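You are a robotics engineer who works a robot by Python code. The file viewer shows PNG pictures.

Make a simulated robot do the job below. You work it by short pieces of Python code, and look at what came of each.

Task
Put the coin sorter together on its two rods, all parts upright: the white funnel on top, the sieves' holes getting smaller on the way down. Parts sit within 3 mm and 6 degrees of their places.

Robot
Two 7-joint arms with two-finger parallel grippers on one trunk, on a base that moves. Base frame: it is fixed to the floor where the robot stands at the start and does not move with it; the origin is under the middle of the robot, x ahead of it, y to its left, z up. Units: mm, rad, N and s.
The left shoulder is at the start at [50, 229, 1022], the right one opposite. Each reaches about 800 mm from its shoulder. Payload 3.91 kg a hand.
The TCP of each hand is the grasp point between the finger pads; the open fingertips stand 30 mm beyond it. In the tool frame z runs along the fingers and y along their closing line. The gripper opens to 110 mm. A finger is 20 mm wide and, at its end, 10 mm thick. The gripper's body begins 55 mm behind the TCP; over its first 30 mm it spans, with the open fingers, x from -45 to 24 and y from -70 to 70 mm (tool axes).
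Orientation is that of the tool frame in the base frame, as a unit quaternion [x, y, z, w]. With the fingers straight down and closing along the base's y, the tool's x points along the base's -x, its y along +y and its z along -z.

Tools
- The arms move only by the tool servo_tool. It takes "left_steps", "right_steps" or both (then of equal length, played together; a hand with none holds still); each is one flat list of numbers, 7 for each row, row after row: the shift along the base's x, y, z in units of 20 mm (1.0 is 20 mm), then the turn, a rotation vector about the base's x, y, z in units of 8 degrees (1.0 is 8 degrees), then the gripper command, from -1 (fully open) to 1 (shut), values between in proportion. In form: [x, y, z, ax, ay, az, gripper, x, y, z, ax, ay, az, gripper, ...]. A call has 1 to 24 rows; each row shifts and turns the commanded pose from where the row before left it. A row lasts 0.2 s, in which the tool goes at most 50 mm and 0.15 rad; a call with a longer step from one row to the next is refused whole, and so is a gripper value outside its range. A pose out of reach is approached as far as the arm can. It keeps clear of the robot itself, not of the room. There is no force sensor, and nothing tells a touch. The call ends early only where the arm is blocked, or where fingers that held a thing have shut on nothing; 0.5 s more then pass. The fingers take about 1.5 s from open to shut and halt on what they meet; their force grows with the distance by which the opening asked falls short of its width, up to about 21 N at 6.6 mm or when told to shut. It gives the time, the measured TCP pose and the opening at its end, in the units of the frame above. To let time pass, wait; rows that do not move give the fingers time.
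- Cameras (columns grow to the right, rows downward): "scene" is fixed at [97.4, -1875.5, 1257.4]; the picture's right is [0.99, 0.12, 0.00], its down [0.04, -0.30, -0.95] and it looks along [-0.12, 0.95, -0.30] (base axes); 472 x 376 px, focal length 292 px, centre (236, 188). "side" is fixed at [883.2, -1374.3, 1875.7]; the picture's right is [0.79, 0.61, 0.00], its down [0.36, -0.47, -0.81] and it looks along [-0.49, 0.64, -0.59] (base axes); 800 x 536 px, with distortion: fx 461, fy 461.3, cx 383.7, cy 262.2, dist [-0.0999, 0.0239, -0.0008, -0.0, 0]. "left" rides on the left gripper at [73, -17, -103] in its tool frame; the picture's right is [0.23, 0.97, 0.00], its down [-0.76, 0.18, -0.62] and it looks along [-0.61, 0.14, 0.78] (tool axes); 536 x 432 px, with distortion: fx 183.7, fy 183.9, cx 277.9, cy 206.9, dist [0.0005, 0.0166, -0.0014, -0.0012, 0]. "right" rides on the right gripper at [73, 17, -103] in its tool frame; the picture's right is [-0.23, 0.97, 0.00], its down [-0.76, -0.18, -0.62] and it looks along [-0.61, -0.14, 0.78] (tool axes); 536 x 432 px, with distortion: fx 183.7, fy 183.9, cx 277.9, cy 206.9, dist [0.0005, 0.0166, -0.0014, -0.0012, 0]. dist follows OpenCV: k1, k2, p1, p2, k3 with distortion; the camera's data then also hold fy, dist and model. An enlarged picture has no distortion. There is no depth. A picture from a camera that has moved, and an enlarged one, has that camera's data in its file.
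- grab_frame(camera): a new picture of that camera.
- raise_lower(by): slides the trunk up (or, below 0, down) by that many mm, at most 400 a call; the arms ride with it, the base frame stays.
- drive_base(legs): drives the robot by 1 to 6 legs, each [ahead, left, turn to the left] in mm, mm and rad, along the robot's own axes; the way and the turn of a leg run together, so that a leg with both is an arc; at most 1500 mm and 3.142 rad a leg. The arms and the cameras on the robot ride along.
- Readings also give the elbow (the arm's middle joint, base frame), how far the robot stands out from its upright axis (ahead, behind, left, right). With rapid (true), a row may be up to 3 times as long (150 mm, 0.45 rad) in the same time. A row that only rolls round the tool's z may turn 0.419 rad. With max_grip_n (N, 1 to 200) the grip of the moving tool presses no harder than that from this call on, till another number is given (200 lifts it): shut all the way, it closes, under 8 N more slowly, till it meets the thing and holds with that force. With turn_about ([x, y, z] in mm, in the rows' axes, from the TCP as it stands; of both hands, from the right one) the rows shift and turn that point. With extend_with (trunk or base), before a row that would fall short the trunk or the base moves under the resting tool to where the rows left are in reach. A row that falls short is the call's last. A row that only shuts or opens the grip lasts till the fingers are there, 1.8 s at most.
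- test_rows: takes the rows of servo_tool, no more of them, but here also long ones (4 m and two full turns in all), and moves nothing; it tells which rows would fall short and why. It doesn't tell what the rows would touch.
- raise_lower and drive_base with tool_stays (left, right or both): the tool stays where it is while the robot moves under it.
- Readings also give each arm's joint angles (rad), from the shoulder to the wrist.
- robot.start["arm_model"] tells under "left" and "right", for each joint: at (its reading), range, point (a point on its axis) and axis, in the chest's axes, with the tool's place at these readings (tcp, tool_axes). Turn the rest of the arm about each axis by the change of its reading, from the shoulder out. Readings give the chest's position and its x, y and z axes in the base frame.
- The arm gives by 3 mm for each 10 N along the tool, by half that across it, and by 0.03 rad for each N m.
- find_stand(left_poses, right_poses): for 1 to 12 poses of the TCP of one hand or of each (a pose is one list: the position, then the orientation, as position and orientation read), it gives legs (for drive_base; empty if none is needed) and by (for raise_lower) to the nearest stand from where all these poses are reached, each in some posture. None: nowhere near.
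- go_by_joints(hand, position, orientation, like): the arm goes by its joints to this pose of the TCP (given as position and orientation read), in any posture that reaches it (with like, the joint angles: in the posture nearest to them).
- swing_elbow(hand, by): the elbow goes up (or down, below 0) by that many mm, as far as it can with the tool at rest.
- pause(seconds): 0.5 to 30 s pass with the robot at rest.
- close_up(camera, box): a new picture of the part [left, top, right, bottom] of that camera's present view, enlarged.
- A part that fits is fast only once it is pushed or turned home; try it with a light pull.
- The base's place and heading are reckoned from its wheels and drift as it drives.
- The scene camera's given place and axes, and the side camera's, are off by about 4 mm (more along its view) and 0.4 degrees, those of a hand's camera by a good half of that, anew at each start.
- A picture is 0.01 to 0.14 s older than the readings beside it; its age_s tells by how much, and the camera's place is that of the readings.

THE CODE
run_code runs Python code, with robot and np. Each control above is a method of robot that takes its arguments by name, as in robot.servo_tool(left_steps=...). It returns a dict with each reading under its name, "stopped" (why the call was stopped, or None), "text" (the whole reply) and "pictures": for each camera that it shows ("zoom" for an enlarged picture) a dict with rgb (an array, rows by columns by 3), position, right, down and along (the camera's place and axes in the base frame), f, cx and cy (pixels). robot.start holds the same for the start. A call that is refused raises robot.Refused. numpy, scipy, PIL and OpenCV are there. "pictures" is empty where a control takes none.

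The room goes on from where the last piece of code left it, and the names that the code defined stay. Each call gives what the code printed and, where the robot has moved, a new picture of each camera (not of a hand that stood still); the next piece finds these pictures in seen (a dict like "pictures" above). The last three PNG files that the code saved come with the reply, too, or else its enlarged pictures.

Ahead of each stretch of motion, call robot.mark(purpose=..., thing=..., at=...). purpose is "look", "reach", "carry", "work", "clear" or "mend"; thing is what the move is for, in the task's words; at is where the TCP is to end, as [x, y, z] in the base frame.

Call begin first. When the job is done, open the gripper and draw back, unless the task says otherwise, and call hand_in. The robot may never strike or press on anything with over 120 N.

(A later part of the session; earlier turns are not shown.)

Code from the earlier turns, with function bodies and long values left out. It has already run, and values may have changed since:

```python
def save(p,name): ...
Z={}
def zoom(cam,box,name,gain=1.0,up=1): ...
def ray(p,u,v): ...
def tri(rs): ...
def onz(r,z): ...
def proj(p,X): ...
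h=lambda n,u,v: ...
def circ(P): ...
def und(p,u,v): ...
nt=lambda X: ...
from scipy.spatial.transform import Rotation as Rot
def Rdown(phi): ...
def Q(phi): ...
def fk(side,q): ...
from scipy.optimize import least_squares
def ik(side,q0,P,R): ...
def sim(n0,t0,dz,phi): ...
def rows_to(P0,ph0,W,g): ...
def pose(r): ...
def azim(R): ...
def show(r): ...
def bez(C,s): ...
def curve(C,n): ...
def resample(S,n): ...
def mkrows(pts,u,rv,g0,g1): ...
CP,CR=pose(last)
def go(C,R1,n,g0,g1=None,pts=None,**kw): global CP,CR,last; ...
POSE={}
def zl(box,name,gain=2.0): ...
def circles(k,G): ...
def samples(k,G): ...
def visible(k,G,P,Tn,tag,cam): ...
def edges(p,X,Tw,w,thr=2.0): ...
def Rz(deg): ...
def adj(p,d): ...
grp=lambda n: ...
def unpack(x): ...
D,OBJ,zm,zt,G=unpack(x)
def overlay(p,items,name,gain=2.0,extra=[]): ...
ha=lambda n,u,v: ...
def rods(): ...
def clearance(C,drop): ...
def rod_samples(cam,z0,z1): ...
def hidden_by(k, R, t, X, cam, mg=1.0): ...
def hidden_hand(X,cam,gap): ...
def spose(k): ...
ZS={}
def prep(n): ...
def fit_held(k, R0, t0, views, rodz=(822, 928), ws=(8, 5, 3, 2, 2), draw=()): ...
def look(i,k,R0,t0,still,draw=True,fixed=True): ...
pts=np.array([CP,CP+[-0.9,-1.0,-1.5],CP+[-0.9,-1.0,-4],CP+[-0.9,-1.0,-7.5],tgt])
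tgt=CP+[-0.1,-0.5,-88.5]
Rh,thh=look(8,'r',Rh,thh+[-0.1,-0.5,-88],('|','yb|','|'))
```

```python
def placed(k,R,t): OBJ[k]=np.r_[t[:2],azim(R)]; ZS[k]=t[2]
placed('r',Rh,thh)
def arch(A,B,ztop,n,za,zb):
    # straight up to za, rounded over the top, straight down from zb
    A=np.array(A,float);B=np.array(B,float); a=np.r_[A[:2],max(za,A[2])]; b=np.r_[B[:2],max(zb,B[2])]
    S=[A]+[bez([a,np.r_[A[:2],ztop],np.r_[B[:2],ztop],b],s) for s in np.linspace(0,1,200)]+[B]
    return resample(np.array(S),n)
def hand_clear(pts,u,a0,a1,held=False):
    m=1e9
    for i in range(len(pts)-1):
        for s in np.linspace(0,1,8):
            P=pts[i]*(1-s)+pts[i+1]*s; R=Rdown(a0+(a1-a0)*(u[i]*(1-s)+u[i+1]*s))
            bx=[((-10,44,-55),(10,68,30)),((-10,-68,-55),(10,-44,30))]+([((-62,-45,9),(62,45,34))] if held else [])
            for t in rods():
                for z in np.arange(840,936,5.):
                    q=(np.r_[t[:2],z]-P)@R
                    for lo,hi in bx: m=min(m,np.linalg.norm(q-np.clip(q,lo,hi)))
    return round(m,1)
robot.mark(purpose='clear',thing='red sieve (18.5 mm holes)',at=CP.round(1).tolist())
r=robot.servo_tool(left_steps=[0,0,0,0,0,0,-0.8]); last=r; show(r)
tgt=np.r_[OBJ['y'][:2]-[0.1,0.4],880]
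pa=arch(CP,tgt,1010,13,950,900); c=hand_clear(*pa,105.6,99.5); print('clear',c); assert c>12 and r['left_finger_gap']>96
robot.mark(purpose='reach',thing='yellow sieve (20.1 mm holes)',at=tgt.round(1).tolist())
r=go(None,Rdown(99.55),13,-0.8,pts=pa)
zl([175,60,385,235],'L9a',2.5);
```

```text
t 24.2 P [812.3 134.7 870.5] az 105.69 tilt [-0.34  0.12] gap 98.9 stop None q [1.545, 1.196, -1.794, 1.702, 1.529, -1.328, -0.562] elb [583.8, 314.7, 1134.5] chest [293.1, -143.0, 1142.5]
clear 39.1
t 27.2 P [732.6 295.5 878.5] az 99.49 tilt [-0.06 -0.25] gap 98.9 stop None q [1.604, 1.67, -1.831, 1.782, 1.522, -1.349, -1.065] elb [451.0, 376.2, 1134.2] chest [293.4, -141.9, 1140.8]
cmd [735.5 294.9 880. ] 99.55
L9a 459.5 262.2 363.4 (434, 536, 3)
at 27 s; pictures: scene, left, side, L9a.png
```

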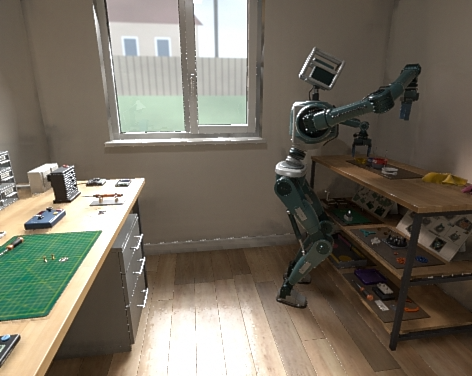

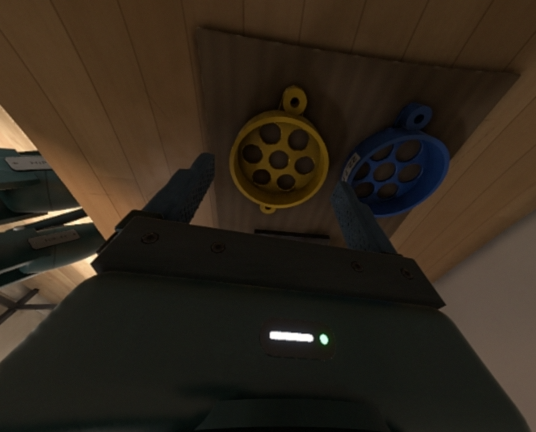

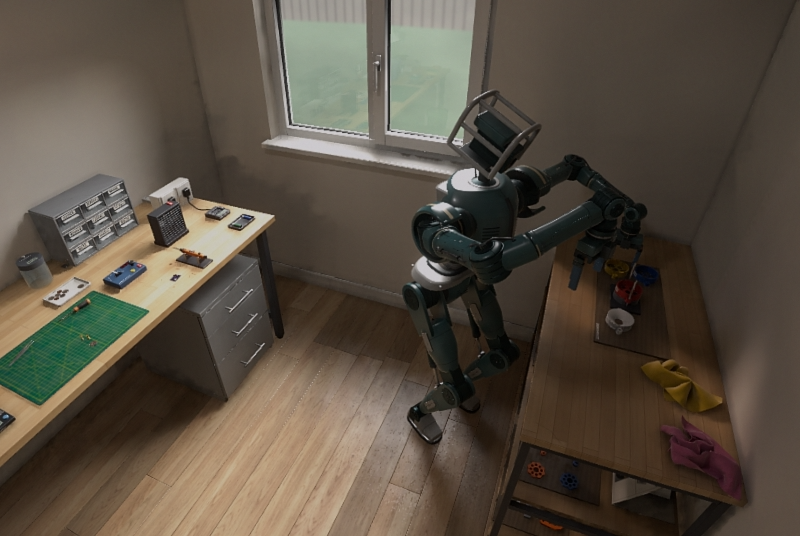

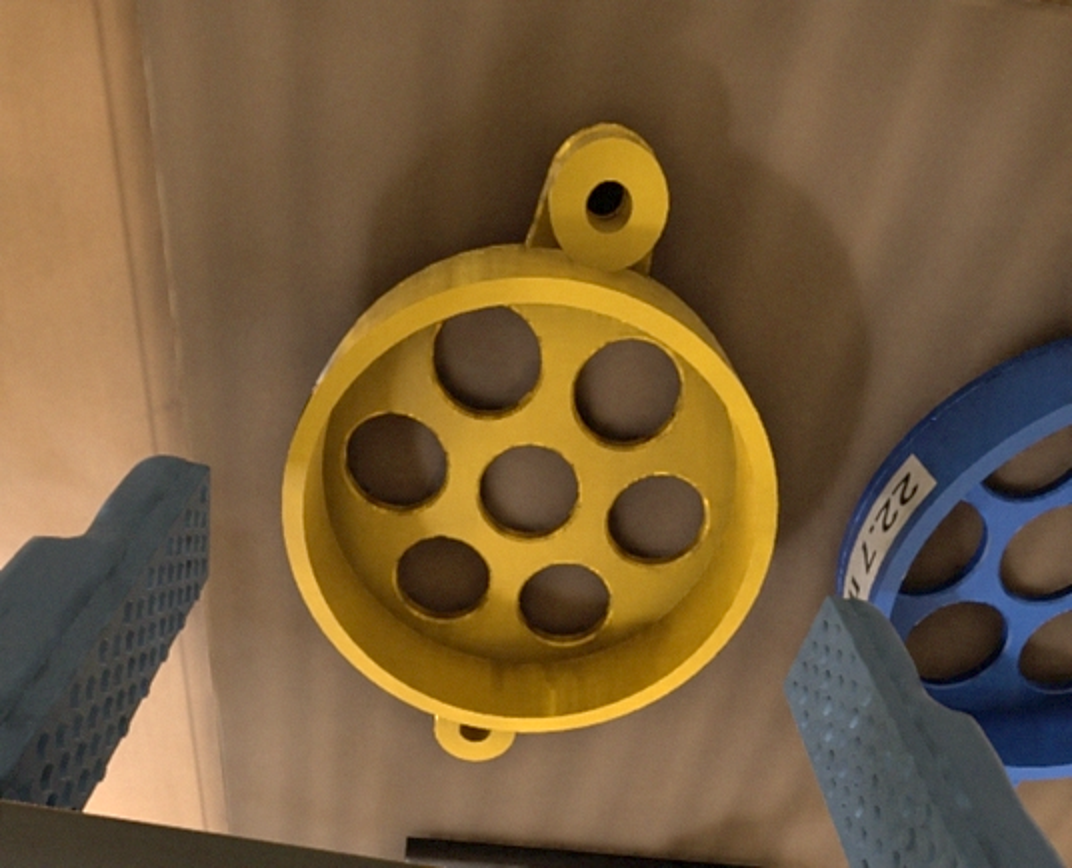

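```python
P,R=POSE['L2a']; p=adj(Z['L2a'],np.r_[0,0,0,np.radians([-0.08,-0.15,-0.06])]); CT=((p['position']-P)@R-[0,2.5,0],np.array([p['right'],p['down'],p['along']])@R)
def in_tool(n,k,t0,ws=(14,8,4,2,2)):
    # part pose in a frame with x = tool x, z = -tool z (y = -tool y)
    prep(n); F=np.diag([1.,-1,-1]); p=dict(Z[n]); p['position']=F@CT[0]; p['right'],p['down'],p['along']=CT[1]@F
    x=np.r_[t0,0,0,0]; P,Tn,tag=samples(k,G)
    for w in ws:
        R=Rot.from_rotvec(x[3:]).as_matrix(); e,nn,ok=edges(p,P@R.T+x[:3],Tn@R.T,w); ok&=visible(k,G,P,Tn,tag,(p['position']-x[:3])@R)&(tag!='hb')
        f=lambda x:np.r_[((proj(p,P[ok]@Rot.from_rotvec(x[3:]).as_matrix().T+x[:3])-e[ok])*nn[ok]).sum(1)/0.5,x[3:5]/(0.002 if w>5 else 0.05)]
        s=least_squares(f,x,loss='soft_l1' if w>3 else 'cauchy',x_scale='jac'); x=s.x
    print(n,k,x[:3].round(2),np.degrees(x[3:]).round(2),ok.sum(),np.median(np.abs(s.fun)).round(2)); return x
in_tool('L2a','r',[0,0,-84]);in_tool('L3a','r',[0,0,-31]);in_tool('L4a','r',[0,0,-31]);REF=in_tool('L5a','r',[0,0,-31])
xy=in_tool('L9a','y',[0,0,-68])
```

```text
L2a r [ -1.4    3.85 -83.87] [-0.17 -0.06 -0.19] 324 0.19
L3a r [ -1.46   0.25 -30.43] [-0.13 -0.01 -0.18] 294 0.24
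L4a r [ -1.66   0.68 -30.47] [-0.09  0.03 -0.18] 292 0.24
L5a r [ -1.65   0.67 -30.5 ] [-0.15 -0.04 -0.23] 293 0.54
L9a y [ -2.48  -1.   -68.09] [-0.02 -0.2  -0.12] 316 0.17
at 27 s; pictures: none, as the robot has not moved
```

```python
NAME=dict(r='red sieve (18.5 mm holes)',y='yellow sieve (20.1 mm holes)',b='blue sieve (22.7 mm holes)',w='white funnel')
def grab(k,xy,i,dz=0,**kw):
    global last
    tgt=CP+Rz(azim(CR))@(xy[:3]-REF[:3])*[0.8,0.8,1]+[0,0,dz]
    robot.mark(purpose='reach',thing=NAME[k],at=tgt.round(1).tolist())
    go([tgt+[0,0,28],tgt],CR,3,-0.8)
    r=robot.servo_tool(left_steps=[0,0,0,0,0,0,1],**kw); last=r; show(r)
    zl([175,60,385,235],f'L{i}a',2.5 if k!='w' else 1.3); return in_tool(f'L{i}a',k,REF[:3]-[0,0,dz])
ROD=np.array([813.2,135.0])
def carry(k,xh,gap=6):
    d=Rz(105.6)@(xh[:3]-REF[:3]); tgt=np.r_[ROD-d[:2],969.0+gap-d[2]]; az=105.6-np.degrees(xh[5]-REF[5])
    C=[CP+[0,0,130],CP+[0,0,180],tgt+[0,0,42],tgt]
    pa=curve([CP]+C,12); c=hand_clear(*pa,azim(CR),az,True); print('clear',c); assert c>gap-3.5
    robot.mark(purpose='carry',thing=NAME[k],at=tgt.round(1).tolist())
    go(None,Rdown(az),12,1,pts=pa)
xh=grab('y',xy,10)
assert 85<last['left_finger_gap']<89 and np.abs(xh[:3]-REF[:3]).max()<2.5
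carry('y',xh)
P,R=pose(last)
Rh,thh=look(11,'y',Rz(105.5),P+[1.4,0.4,-30.3],('r|','rb|','r|'))
```

```text
t 28.2 P [735.8 294.1 844.3] az 99.49 tilt [-0.06 -0.25] gap 98.9 stop None q [1.536, 1.627, -1.883, 1.744, 1.513, -1.229, -1.056] elb [465.8, 373.8, 1136.3] chest [293.4, -141.9, 1140.8]
cmd [736.9 294.5 842.4] 99.55
t 29.2 P [736.  294.  844.4] az 99.49 tilt [ 0.01 -0.16] gap 86.9 stop None q [1.538, 1.627, -1.883, 1.744, 1.513, -1.229, -1.056] elb [465.8, 373.8, 1136.3] chest [293.4, -141.9, 1140.8]
L10a 459.5 262.2 363.4 (434, 536, 3)
L10a y [ -0.71   0.69 -32.57] [ 0.01 -0.17 -0.14] 294 0.25
clear 8.1
t 32.0 P [813.  133.6 977.1] az 105.27 tilt [0.16 0.02] gap 86.9 stop None q [1.735, 1.222, -1.695, 1.744, 1.63, -1.592, -0.565] elb [576.9, 318.0, 1158.7] chest [294.5, -143.6, 1141.1]
cmd [813.5 134.1 977.1] 105.51
n 1561 med 0.53 centre [815.03 135.25 945.82] yaw 107.24 tilt [-0.88  0.43]
 cam L [ 0.77  3.03 -1.12] [-0.54 -0.09 -0.05]
 cam sc [-3.   -0.41 -0.06] [ 0.23  0.27 -0.18]
 cam si [-3.74 -1.42  3.04] [0.13 0.19 0.05]
 tip - lug bottom [-0.41  0.47 -7.41]
 tip - lug bottom [-3.4  -0.41 -8.65]
at 32 s; pictures: scene, left, side, sc11.png, o_L11b.png, o_si11.png
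```

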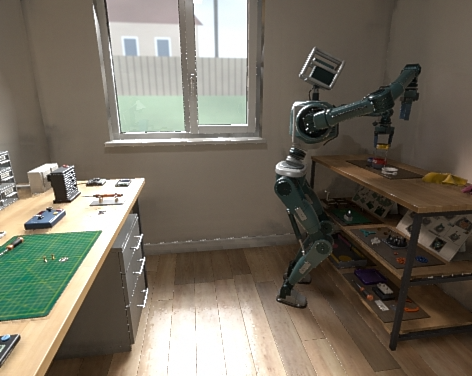

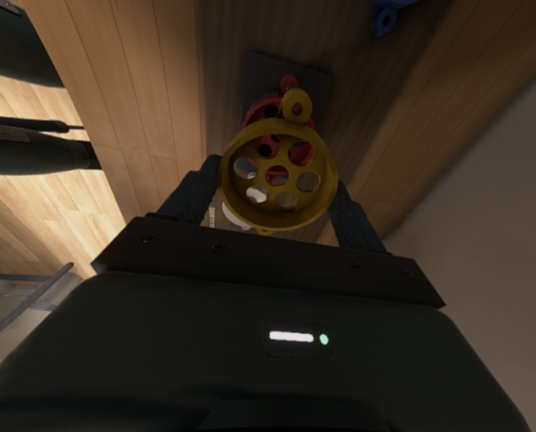

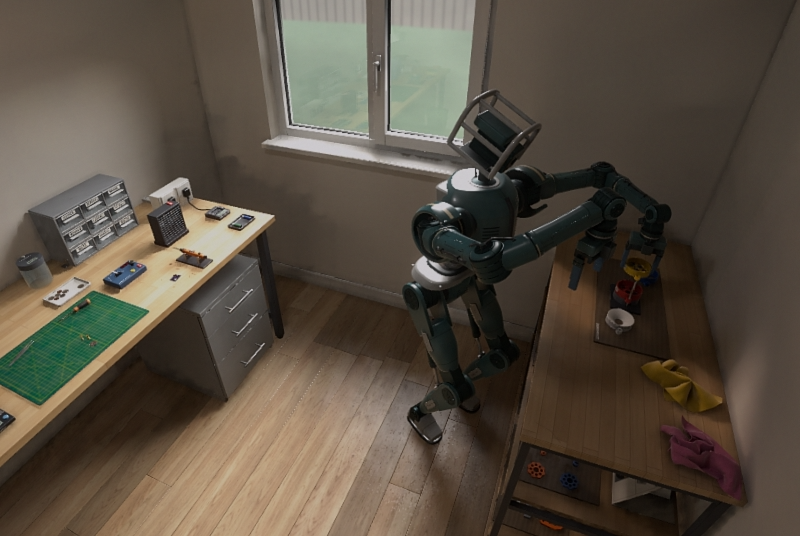

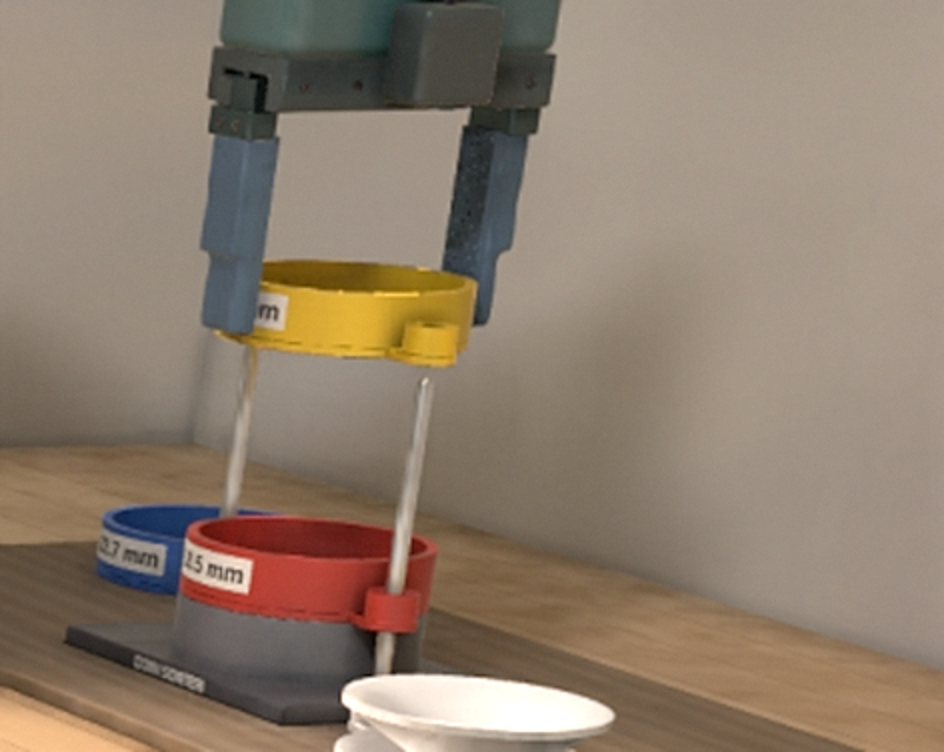

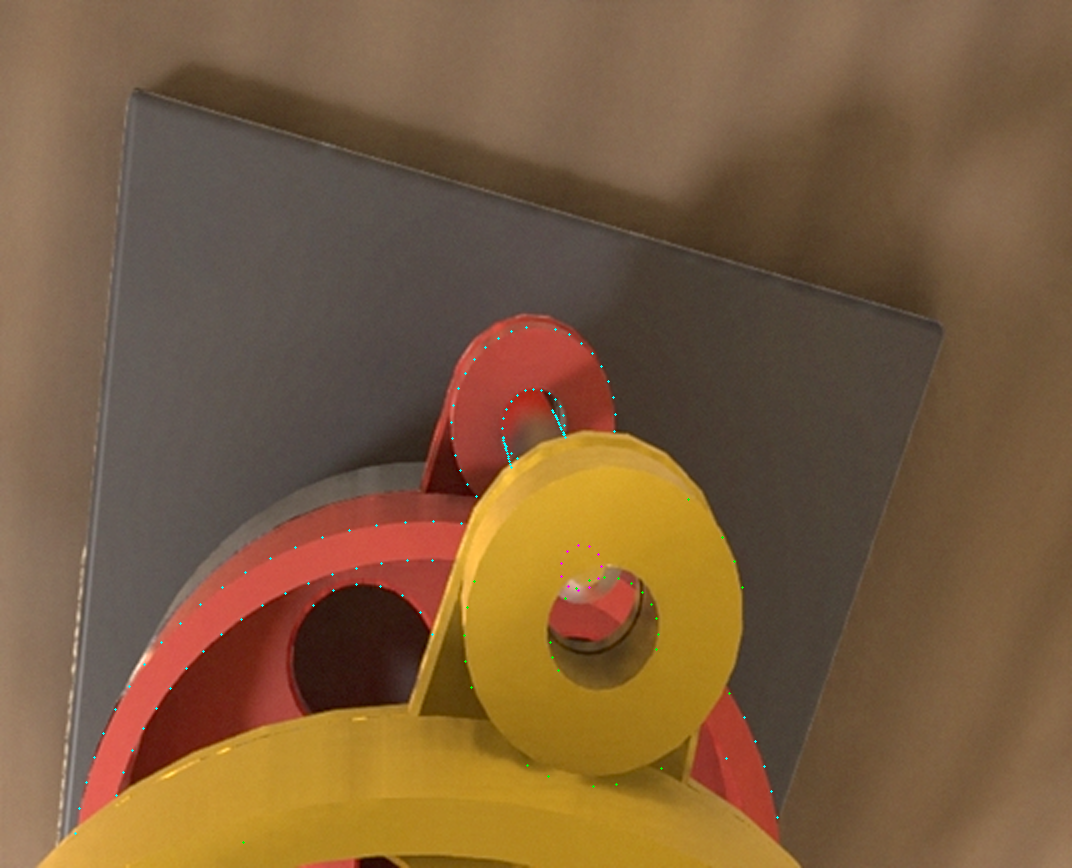

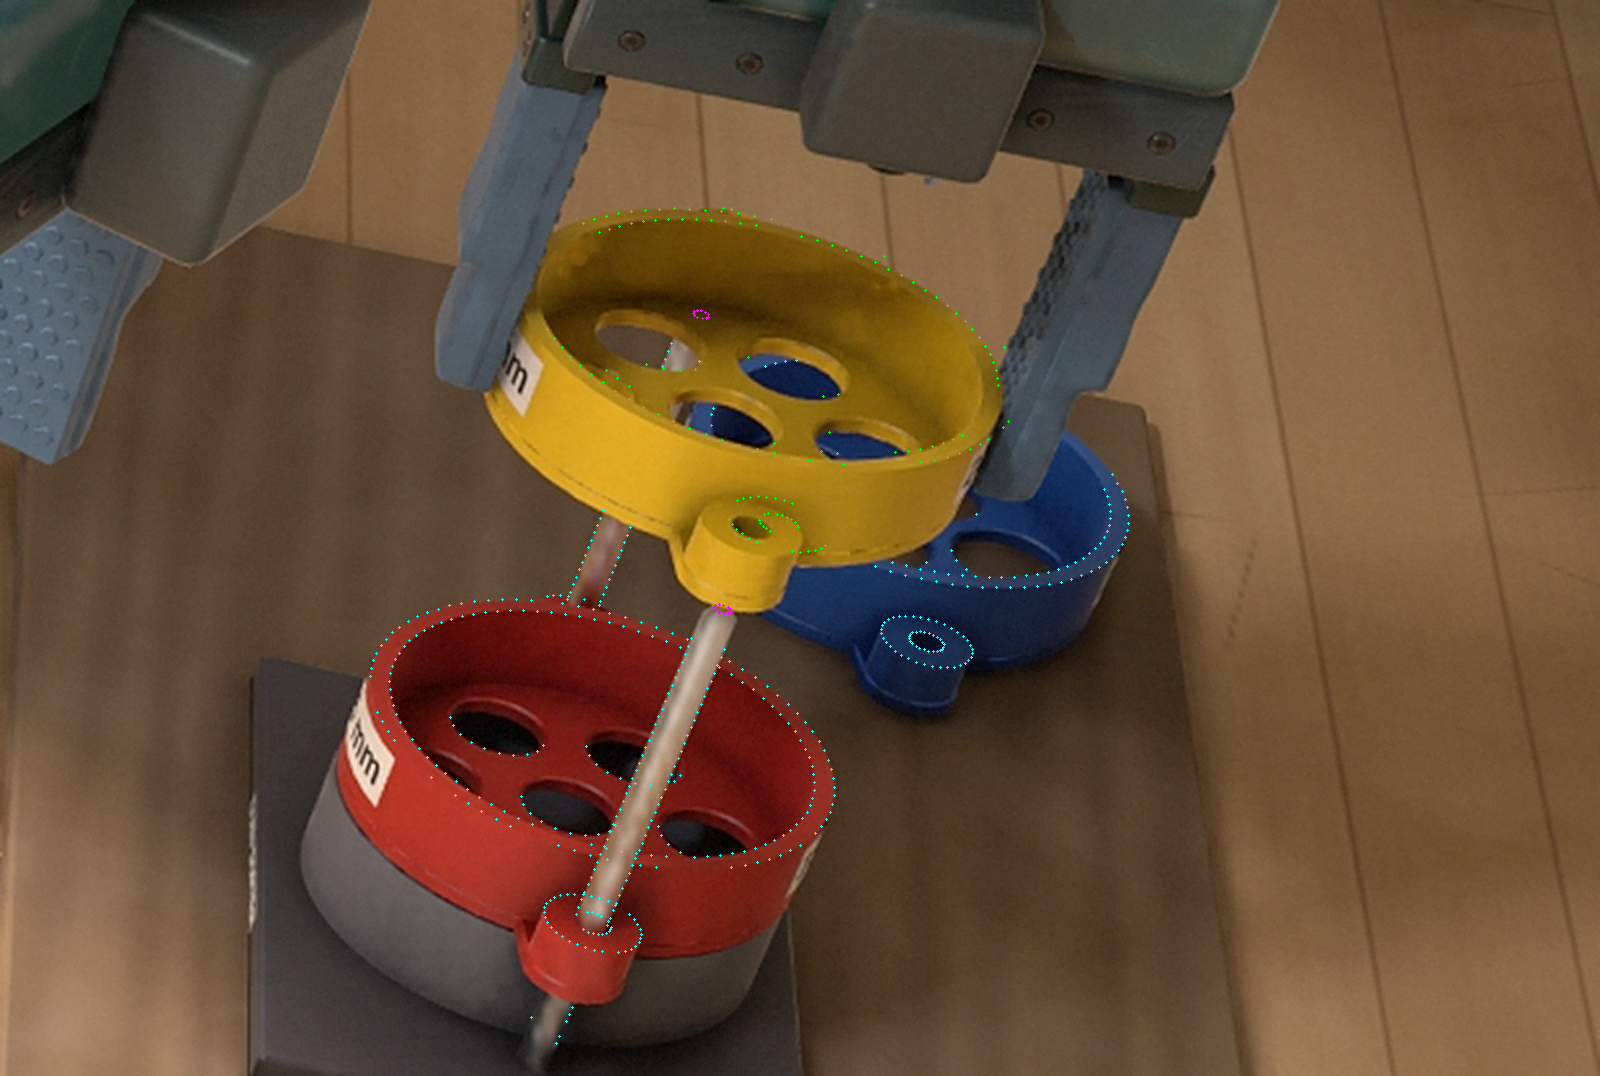

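```python
def init_from_hand(n,xh):
    F=np.diag([1.,-1,-1]); p=adj(Z[n],D['L2']); M=np.array([p['right'],p['down'],p['along']]).T@(CT[1]@F)
    return M@Rot.from_rotvec(xh[3:]).as_matrix(), p['position']+M@(xh[:3]-F@CT[0])
def refit(i,k,xh,still):
    xh=in_tool(f'L{i}a',k,xh[:3],ws=(6,4,2,2))
    R0,t0=init_from_hand(f'L{i}a',xh)
    v={f'L{i}a':still[0],f'L{i}b':still[0]}; R0,t0=fit_held(k,R0,t0,v,rodz=(RZ0,928))
    v.update({f'si{i}':still[1],f'sc{i}':still[2]}); return fit_held(k,R0,t0,v,rodz=(RZ0,928),draw=(f'L{i}b',f'si{i}'))
RZ0=858
Rh,thh=refit(11,'y',xh,('r|','rb|','r|'))
```

```text
L11a y [ -0.74   0.7  -32.6 ] [-0.09 -0.21 -0.17] 290 0.42
n 597 med 0.49 centre [812.4  134.19 944.35] yaw 105.2 tilt [-0.4  -0.43]
 cam L [-0.57  0.9  -0.25] [ 0.01 -0.39  0.07]
 tip - lug bottom [ 0.44  0.95 -6.85]
 tip - lug bottom [ 1.07  1.12 -6.27]
n 1787 med 0.36 centre [812.65 134.57 944.56] yaw 105.15 tilt [-0.1  -0.16]
 cam L [ 0.22  1.87 -0.23] [-0.23 -0.19  0.02]
 cam sc [-2.96 -0.28 -0.16] [ 0.22  0.29 -0.18]
 cam si [-3.61 -1.48  3.06] [0.13 0.21 0.05]
 tip - lug bottom [ 0.16  0.57 -6.89]
 tip - lug bottom [ 0.88  0.77 -6.65]
at 32 s; pictures: o_L11b.png, o_si11.png
```

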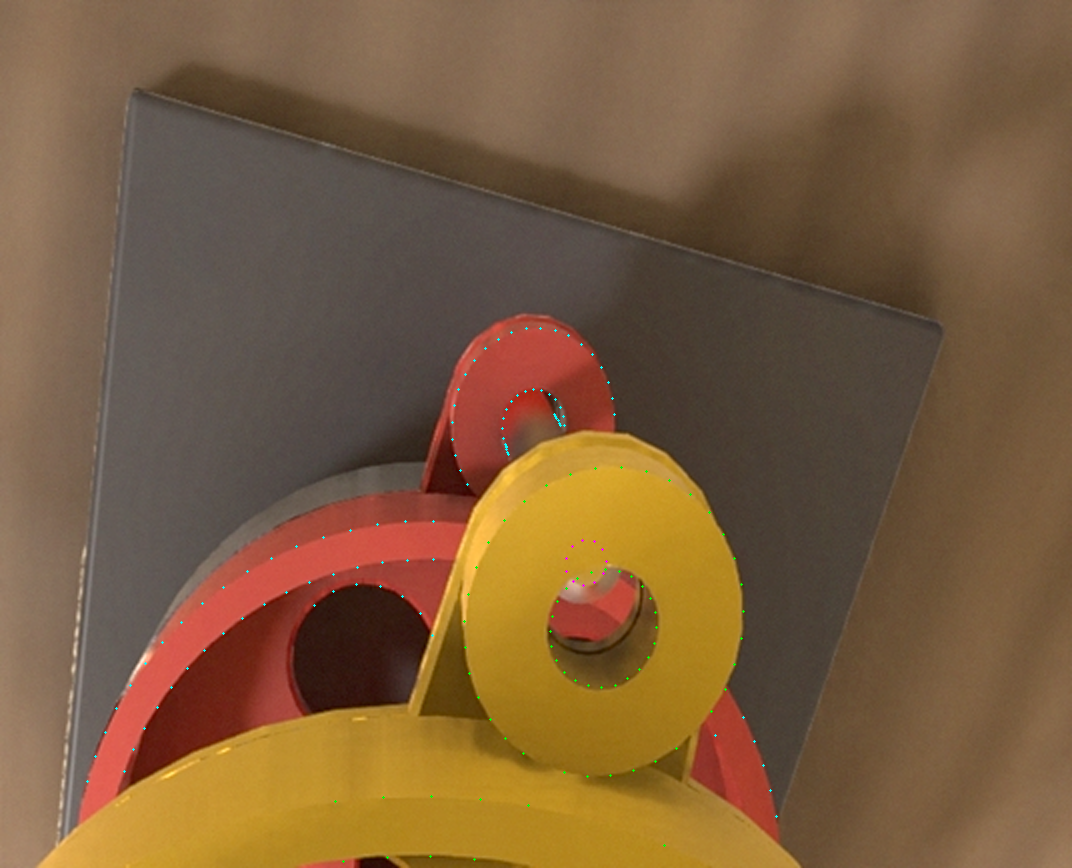

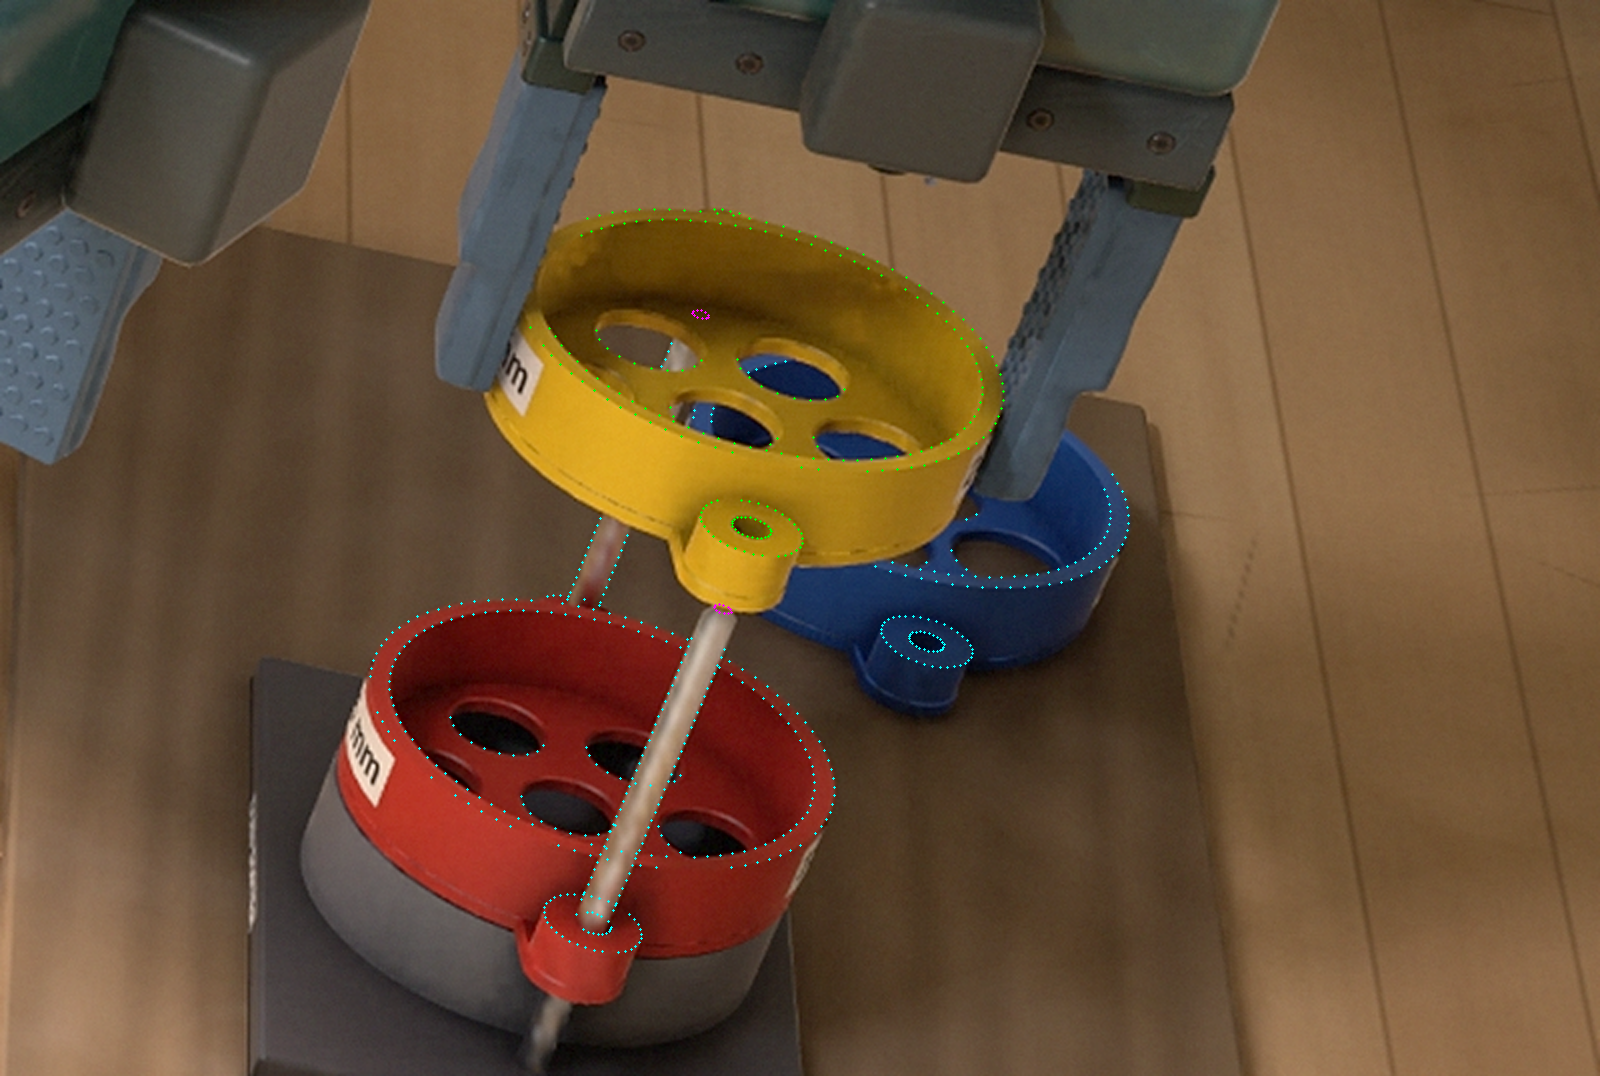

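```python
import io,contextlib
def snap(i,k):
    with contextlib.redirect_stdout(io.StringIO()):
        g=2.5 if k!='w' else 1.3
        zl([175,60,385,235],f'L{i}a',g); zl([235,40,345,135],f'L{i}b',g)
        zoom('side',[600,245,680,307],f'si{i}',2.0,2); zoom('scene',[362,128,417,172],f'sc{i}',1.5,2)
def thread(k,Rh,thh,xh,zseat,i,gain=0.55):
    e=(OBJ['g'][:2]-thh[:2])*gain; ey=(OBJ['g'][2]-azim(Rh))*gain; gap=thh[2]-3-zt
    end=CP+np.r_[e,zseat-thh[2]-0.5]
    robot.mark(purpose='carry',thing=NAME[k],at=end.round(1).tolist())
    pts=np.array([CP]+[CP+np.r_[e,-z] for z in (gap*0.55,gap,gap+3.5,gap+8)])
    r=go(None,Rz(ey)@CR,4,1,pts=(pts,np.array([0,1,1,1,1.])))
    snap(i,k); x2=in_tool(f'L{i}a',k,xh[:3],ws=(10,6,4,2,2))
    assert np.abs(x2[:3]-xh[:3]).max()<0.8 and np.degrees(np.abs(x2[3:5]-xh[3:5])).max()<0.8 and r['left_position'][2]-CP[2]<2.8 and not r['stopped']
    r=go([end],CR,max(3,int((CP[2]-end[2])/10)+1),1); snap(i+1,k)
thread('y',Rh,thh,xh,ZS['r']+24,12)
RZ0=882
Rh,thh=refit(13,'y',xh,('|','b|','|'))
```

```text
t 33.1 P [811.6 134.4 961.5] az 105.6 tilt [0.16 0.02] gap 86.9 stop None q [1.705, 1.225, -1.703, 1.744, 1.613, -1.557, -0.56] elb [574.1, 320.7, 1155.5] chest [294.5, -143.6, 1141.1]
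cmd [813.8 134.5 962.3] 105.73
L12a y [ -0.75   0.7  -32.6 ] [-0.07 -0.2  -0.18] 290 0.38
t 34.9 P [812.8 134.4 898.8] az 105.53 tilt [ 0.02 -0.16] gap 86.9 stop None q [1.573, 1.213, -1.738, 1.726, 1.546, -1.405, -0.56] elb [578.9, 318.9, 1135.7] chest [294.3, -143.7, 1141.1]
cmd [813.8 134.5 898.5] 105.73
L13a y [ -0.76   0.68 -32.6 ] [-0.   -0.13 -0.12] 269 0.4
n 394 med 0.33 centre [813.74 135.44 867.75] yaw 105.59 tilt [-0.31  0.22]
 cam L [ 0.47  1.59 -0.08] [-0.28 -0.46 -0.05]
 tip - lug bottom [-0.55 -0.16 70.32]
 tip - lug bottom [-0.62 -0.18 69.76]
n 886 med 0.32 centre [813.53 135.61 866.59] yaw 105.6 tilt [-0.04 -0.04]
 cam L [ 0.94  1.25 -0.83] [-0.07 -0.17 -0.04]
 cam sc [-2.95 -0.29 -0.1 ] [ 0.23  0.3  -0.17]
 cam si [-3.97 -1.2   3.09] [0.13 0.19 0.04]
 tip - lug bottom [-0.31 -0.35 71.17]
 tip - lug bottom [-0.4  -0.38 71.23]
at 35 s; pictures: scene, left, side, sc13.png, o_L13b.png, o_si13.png
```

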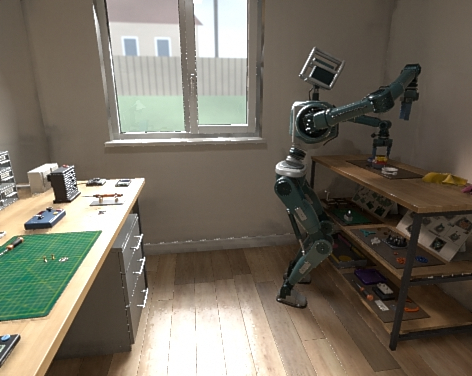

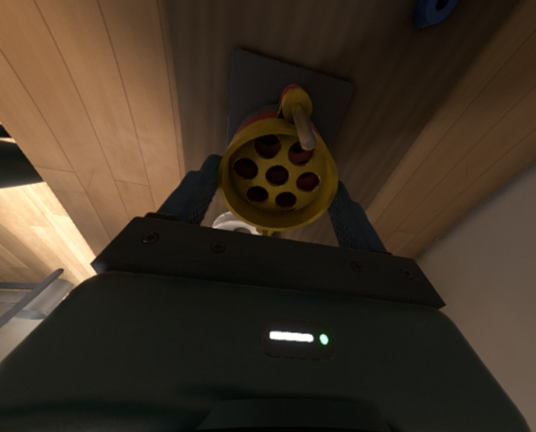

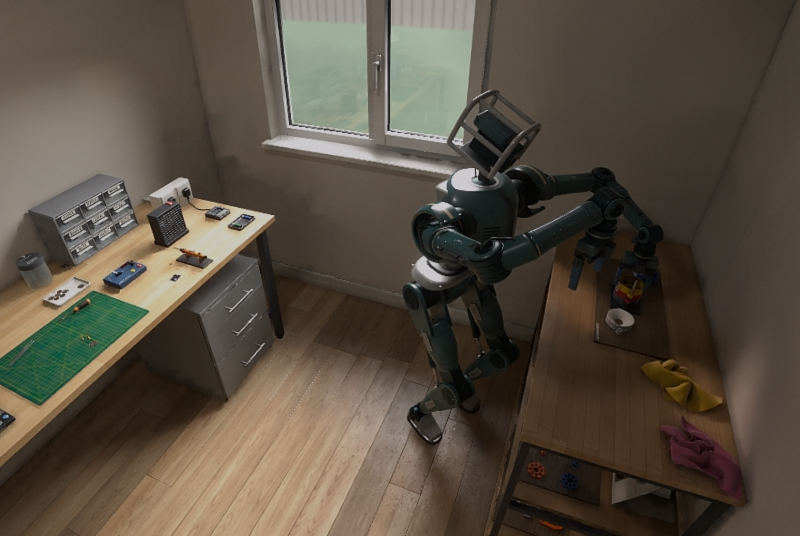

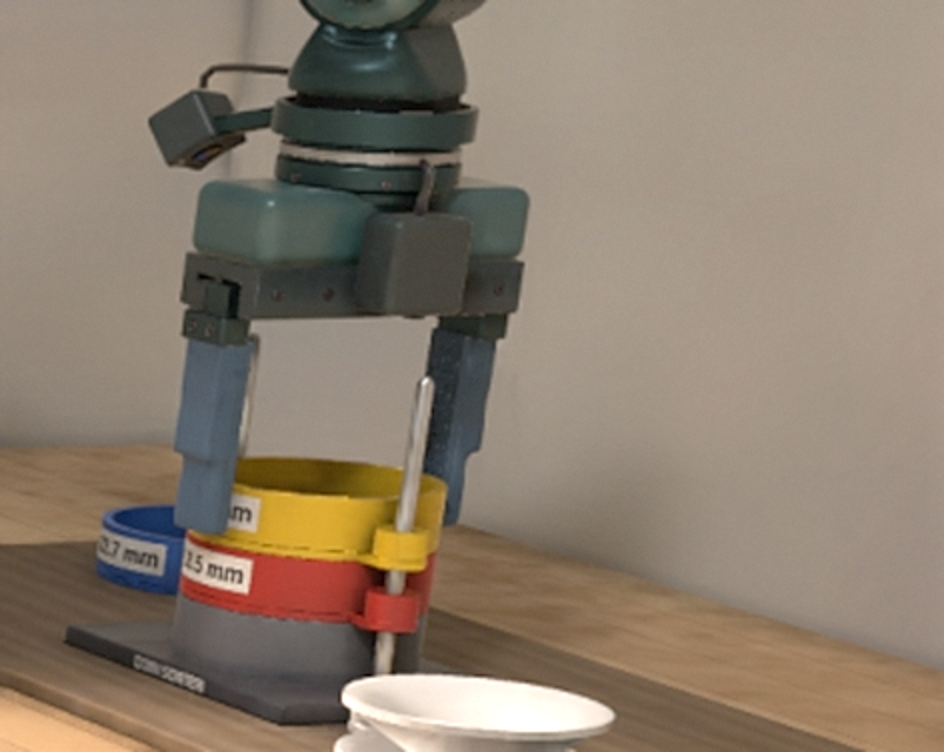

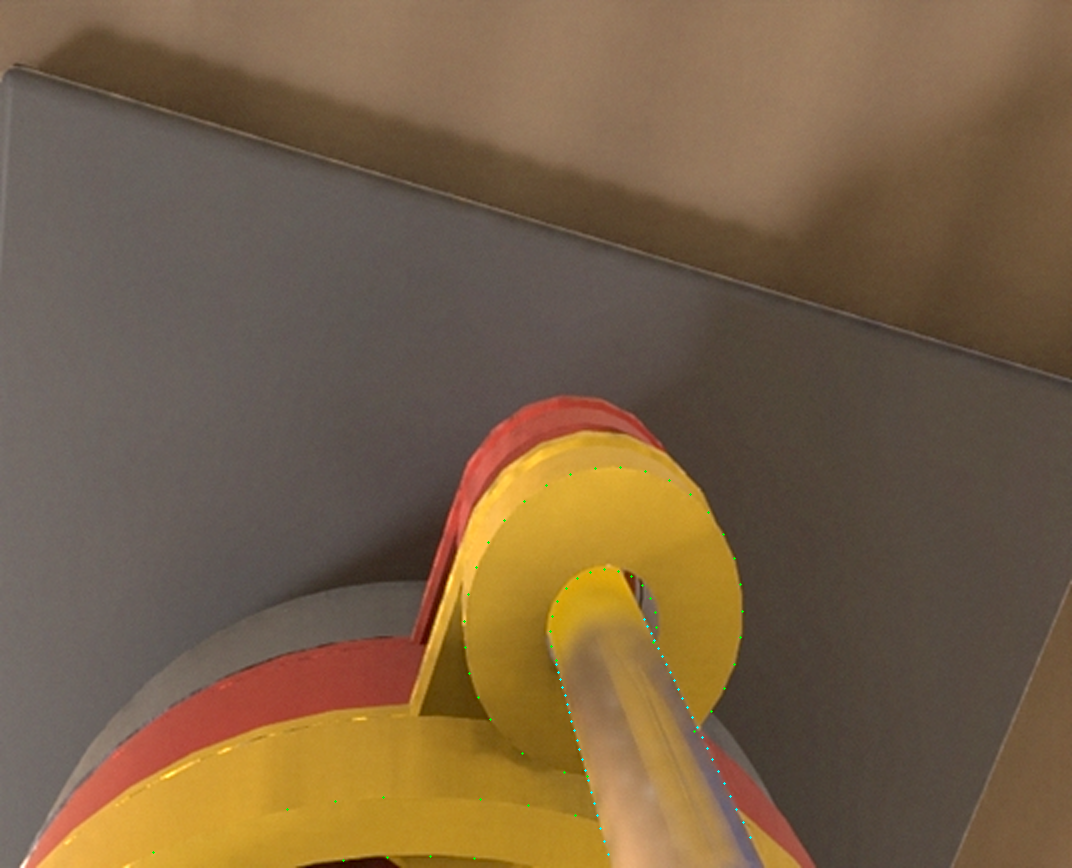

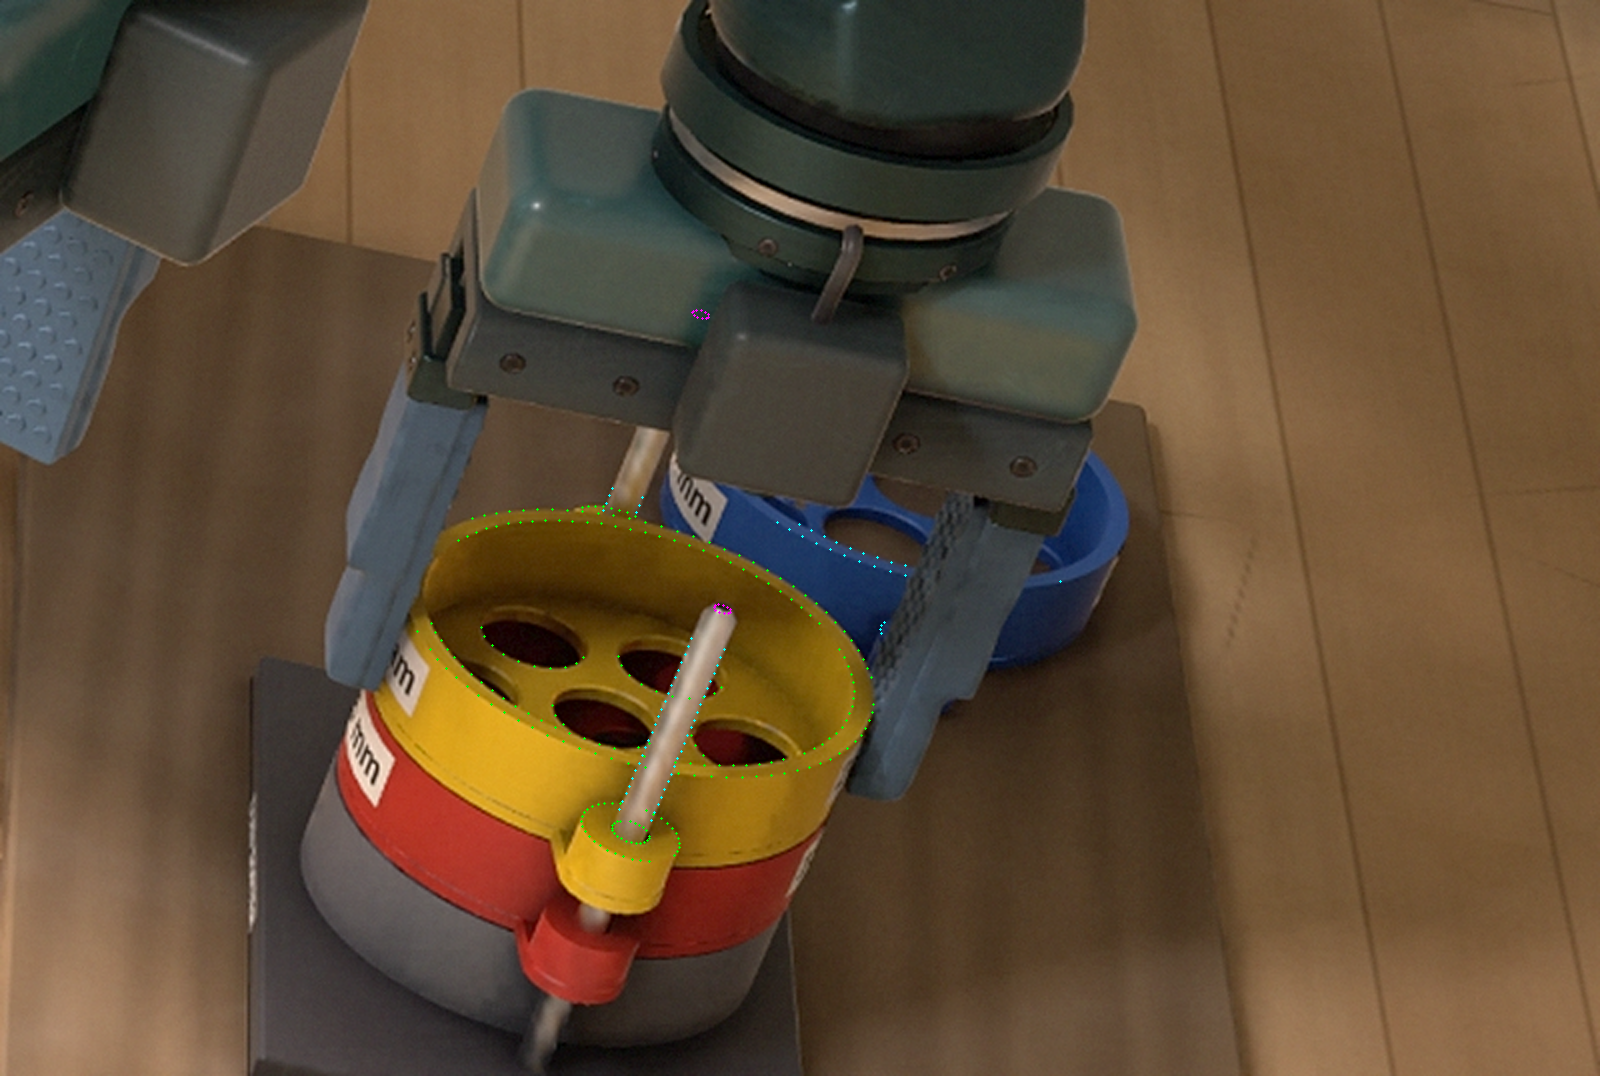

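```python
placed('y',Rh,thh)
robot.mark(purpose='clear',thing=NAME['y'],at=CP.round(1).tolist())
r=robot.servo_tool(left_steps=[0,0,0,0,0,0,-0.9]); last=r; show(r)
tgt=np.r_[OBJ['b'][:2]-[0.0,0.5],842]
pa=arch(CP,tgt,1010,14,950,890); c=hand_clear(*pa,105.6,109.6); print('clear',c); assert c>12 and r['left_finger_gap']>96
robot.mark(purpose='reach',thing=NAME['b'],at=tgt.round(1).tolist())
r=go(None,Rdown(109.6),14,-0.9,pts=pa)
zl([175,60,385,235],'L14a',2.5); xb=in_tool('L14a','b',REF[:3],ws=(20,14,8,4,2,2))
assert np.abs(xb[:3]-REF[:3]).max()<3
r=robot.servo_tool(left_steps=[0,0,0,0,0,0,1]); last=r; show(r)
zl([175,60,385,235],'L15a',2.5); xh=in_tool('L15a','b',[xb[0],REF[1],xb[2]])
assert 85<last['left_finger_gap']<89 and np.abs(xh[:3]-REF[:3]).max()<3
ROD=np.array([813.3,135.2])
carry('b',xh); snap(16,'b')
Rh,thh=refit(16,'b',xh,('y|','y|','y|'))
```

```text
t 35.7 P [811.8 135.1 898.7] az 105.53 tilt [ 0.02 -0.16] gap 103.8 stop None q [1.571, 1.213, -1.738, 1.726, 1.545, -1.403, -0.56] elb [578.9, 318.9, 1135.7] chest [294.4, -143.6, 1141.1]
clear 27.4
t 38.9 P [840.6 324.3 843.5] az 109.63 tilt [ 0.03 -0.16] gap 103.8 stop None q [1.464, 1.304, -1.803, 1.201, 1.672, -1.248, -1.124] elb [554.0, 334.7, 1123.2] chest [294.7, -142.5, 1143.1]
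cmd [841.7 324.3 842. ] 109.6
L14a 459.5 262.2 363.4 (434, 536, 3)
L14a b [ -1.88   0.54 -32.99] [ 0.04 -0.14 -0.21] 295 0.28
t 40.3 P [840.7 324.3 843.8] az 109.63 tilt [ 0.03 -0.16] gap 87.2 stop None q [1.463, 1.306, -1.801, 1.201, 1.67, -1.248, -1.124] elb [554.0, 334.7, 1123.2] chest [294.6, -142.5, 1143.1]
L15a 459.5 262.2 363.4 (434, 536, 3)
L15a b [ -1.86   0.73 -33.36] [ 0.08 -0.13 -0.23] 290 0.3
clear 8.9
t 43.1 P [811.6 136.1 976.9] az 105.53 tilt [0.05 0.25] gap 87.2 stop None q [1.738, 1.223, -1.698, 1.738, 1.628, -1.593, -0.565] elb [577.9, 320.5, 1159.8] chest [294.3, -142.5, 1139.9]
cmd [813.3 135.4 977.9] 105.6
L16a b [ -1.91   0.7  -33.43] [-0.05 -0.19 -0.22] 294 0.52
n 535 med 0.52 centre [813.83 135.43 943.79] yaw 105.36 tilt [-0.21 -0.5 ]
 cam L [-0.84  1.24  0.1 ] [-0.06 -0.27 -0.07]
 tip - lug bottom [-0.83 -0.24 -6.4 ]
 tip - lug bottom [-0.5  -0.16 -5.61]
n 1478 med 0.37 centre [813.82 135.6  943.94] yaw 105.36 tilt [-0.05 -0.32]
 cam L [-0.75  1.72  0.06] [-0.2  -0.24 -0.07]
 cam sc [-2.95 -0.28 -0.14] [ 0.23  0.3  -0.18]
 cam si [-4.12 -1.21  3.1 ] [0.13 0.19 0.03]
 tip - lug bottom [-0.81 -0.41 -6.42]
 tip - lug bottom [-0.48 -0.32 -5.88]
at 43 s; pictures: scene, left, side, sc16.png, o_L16b.png, o_si16.png
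```

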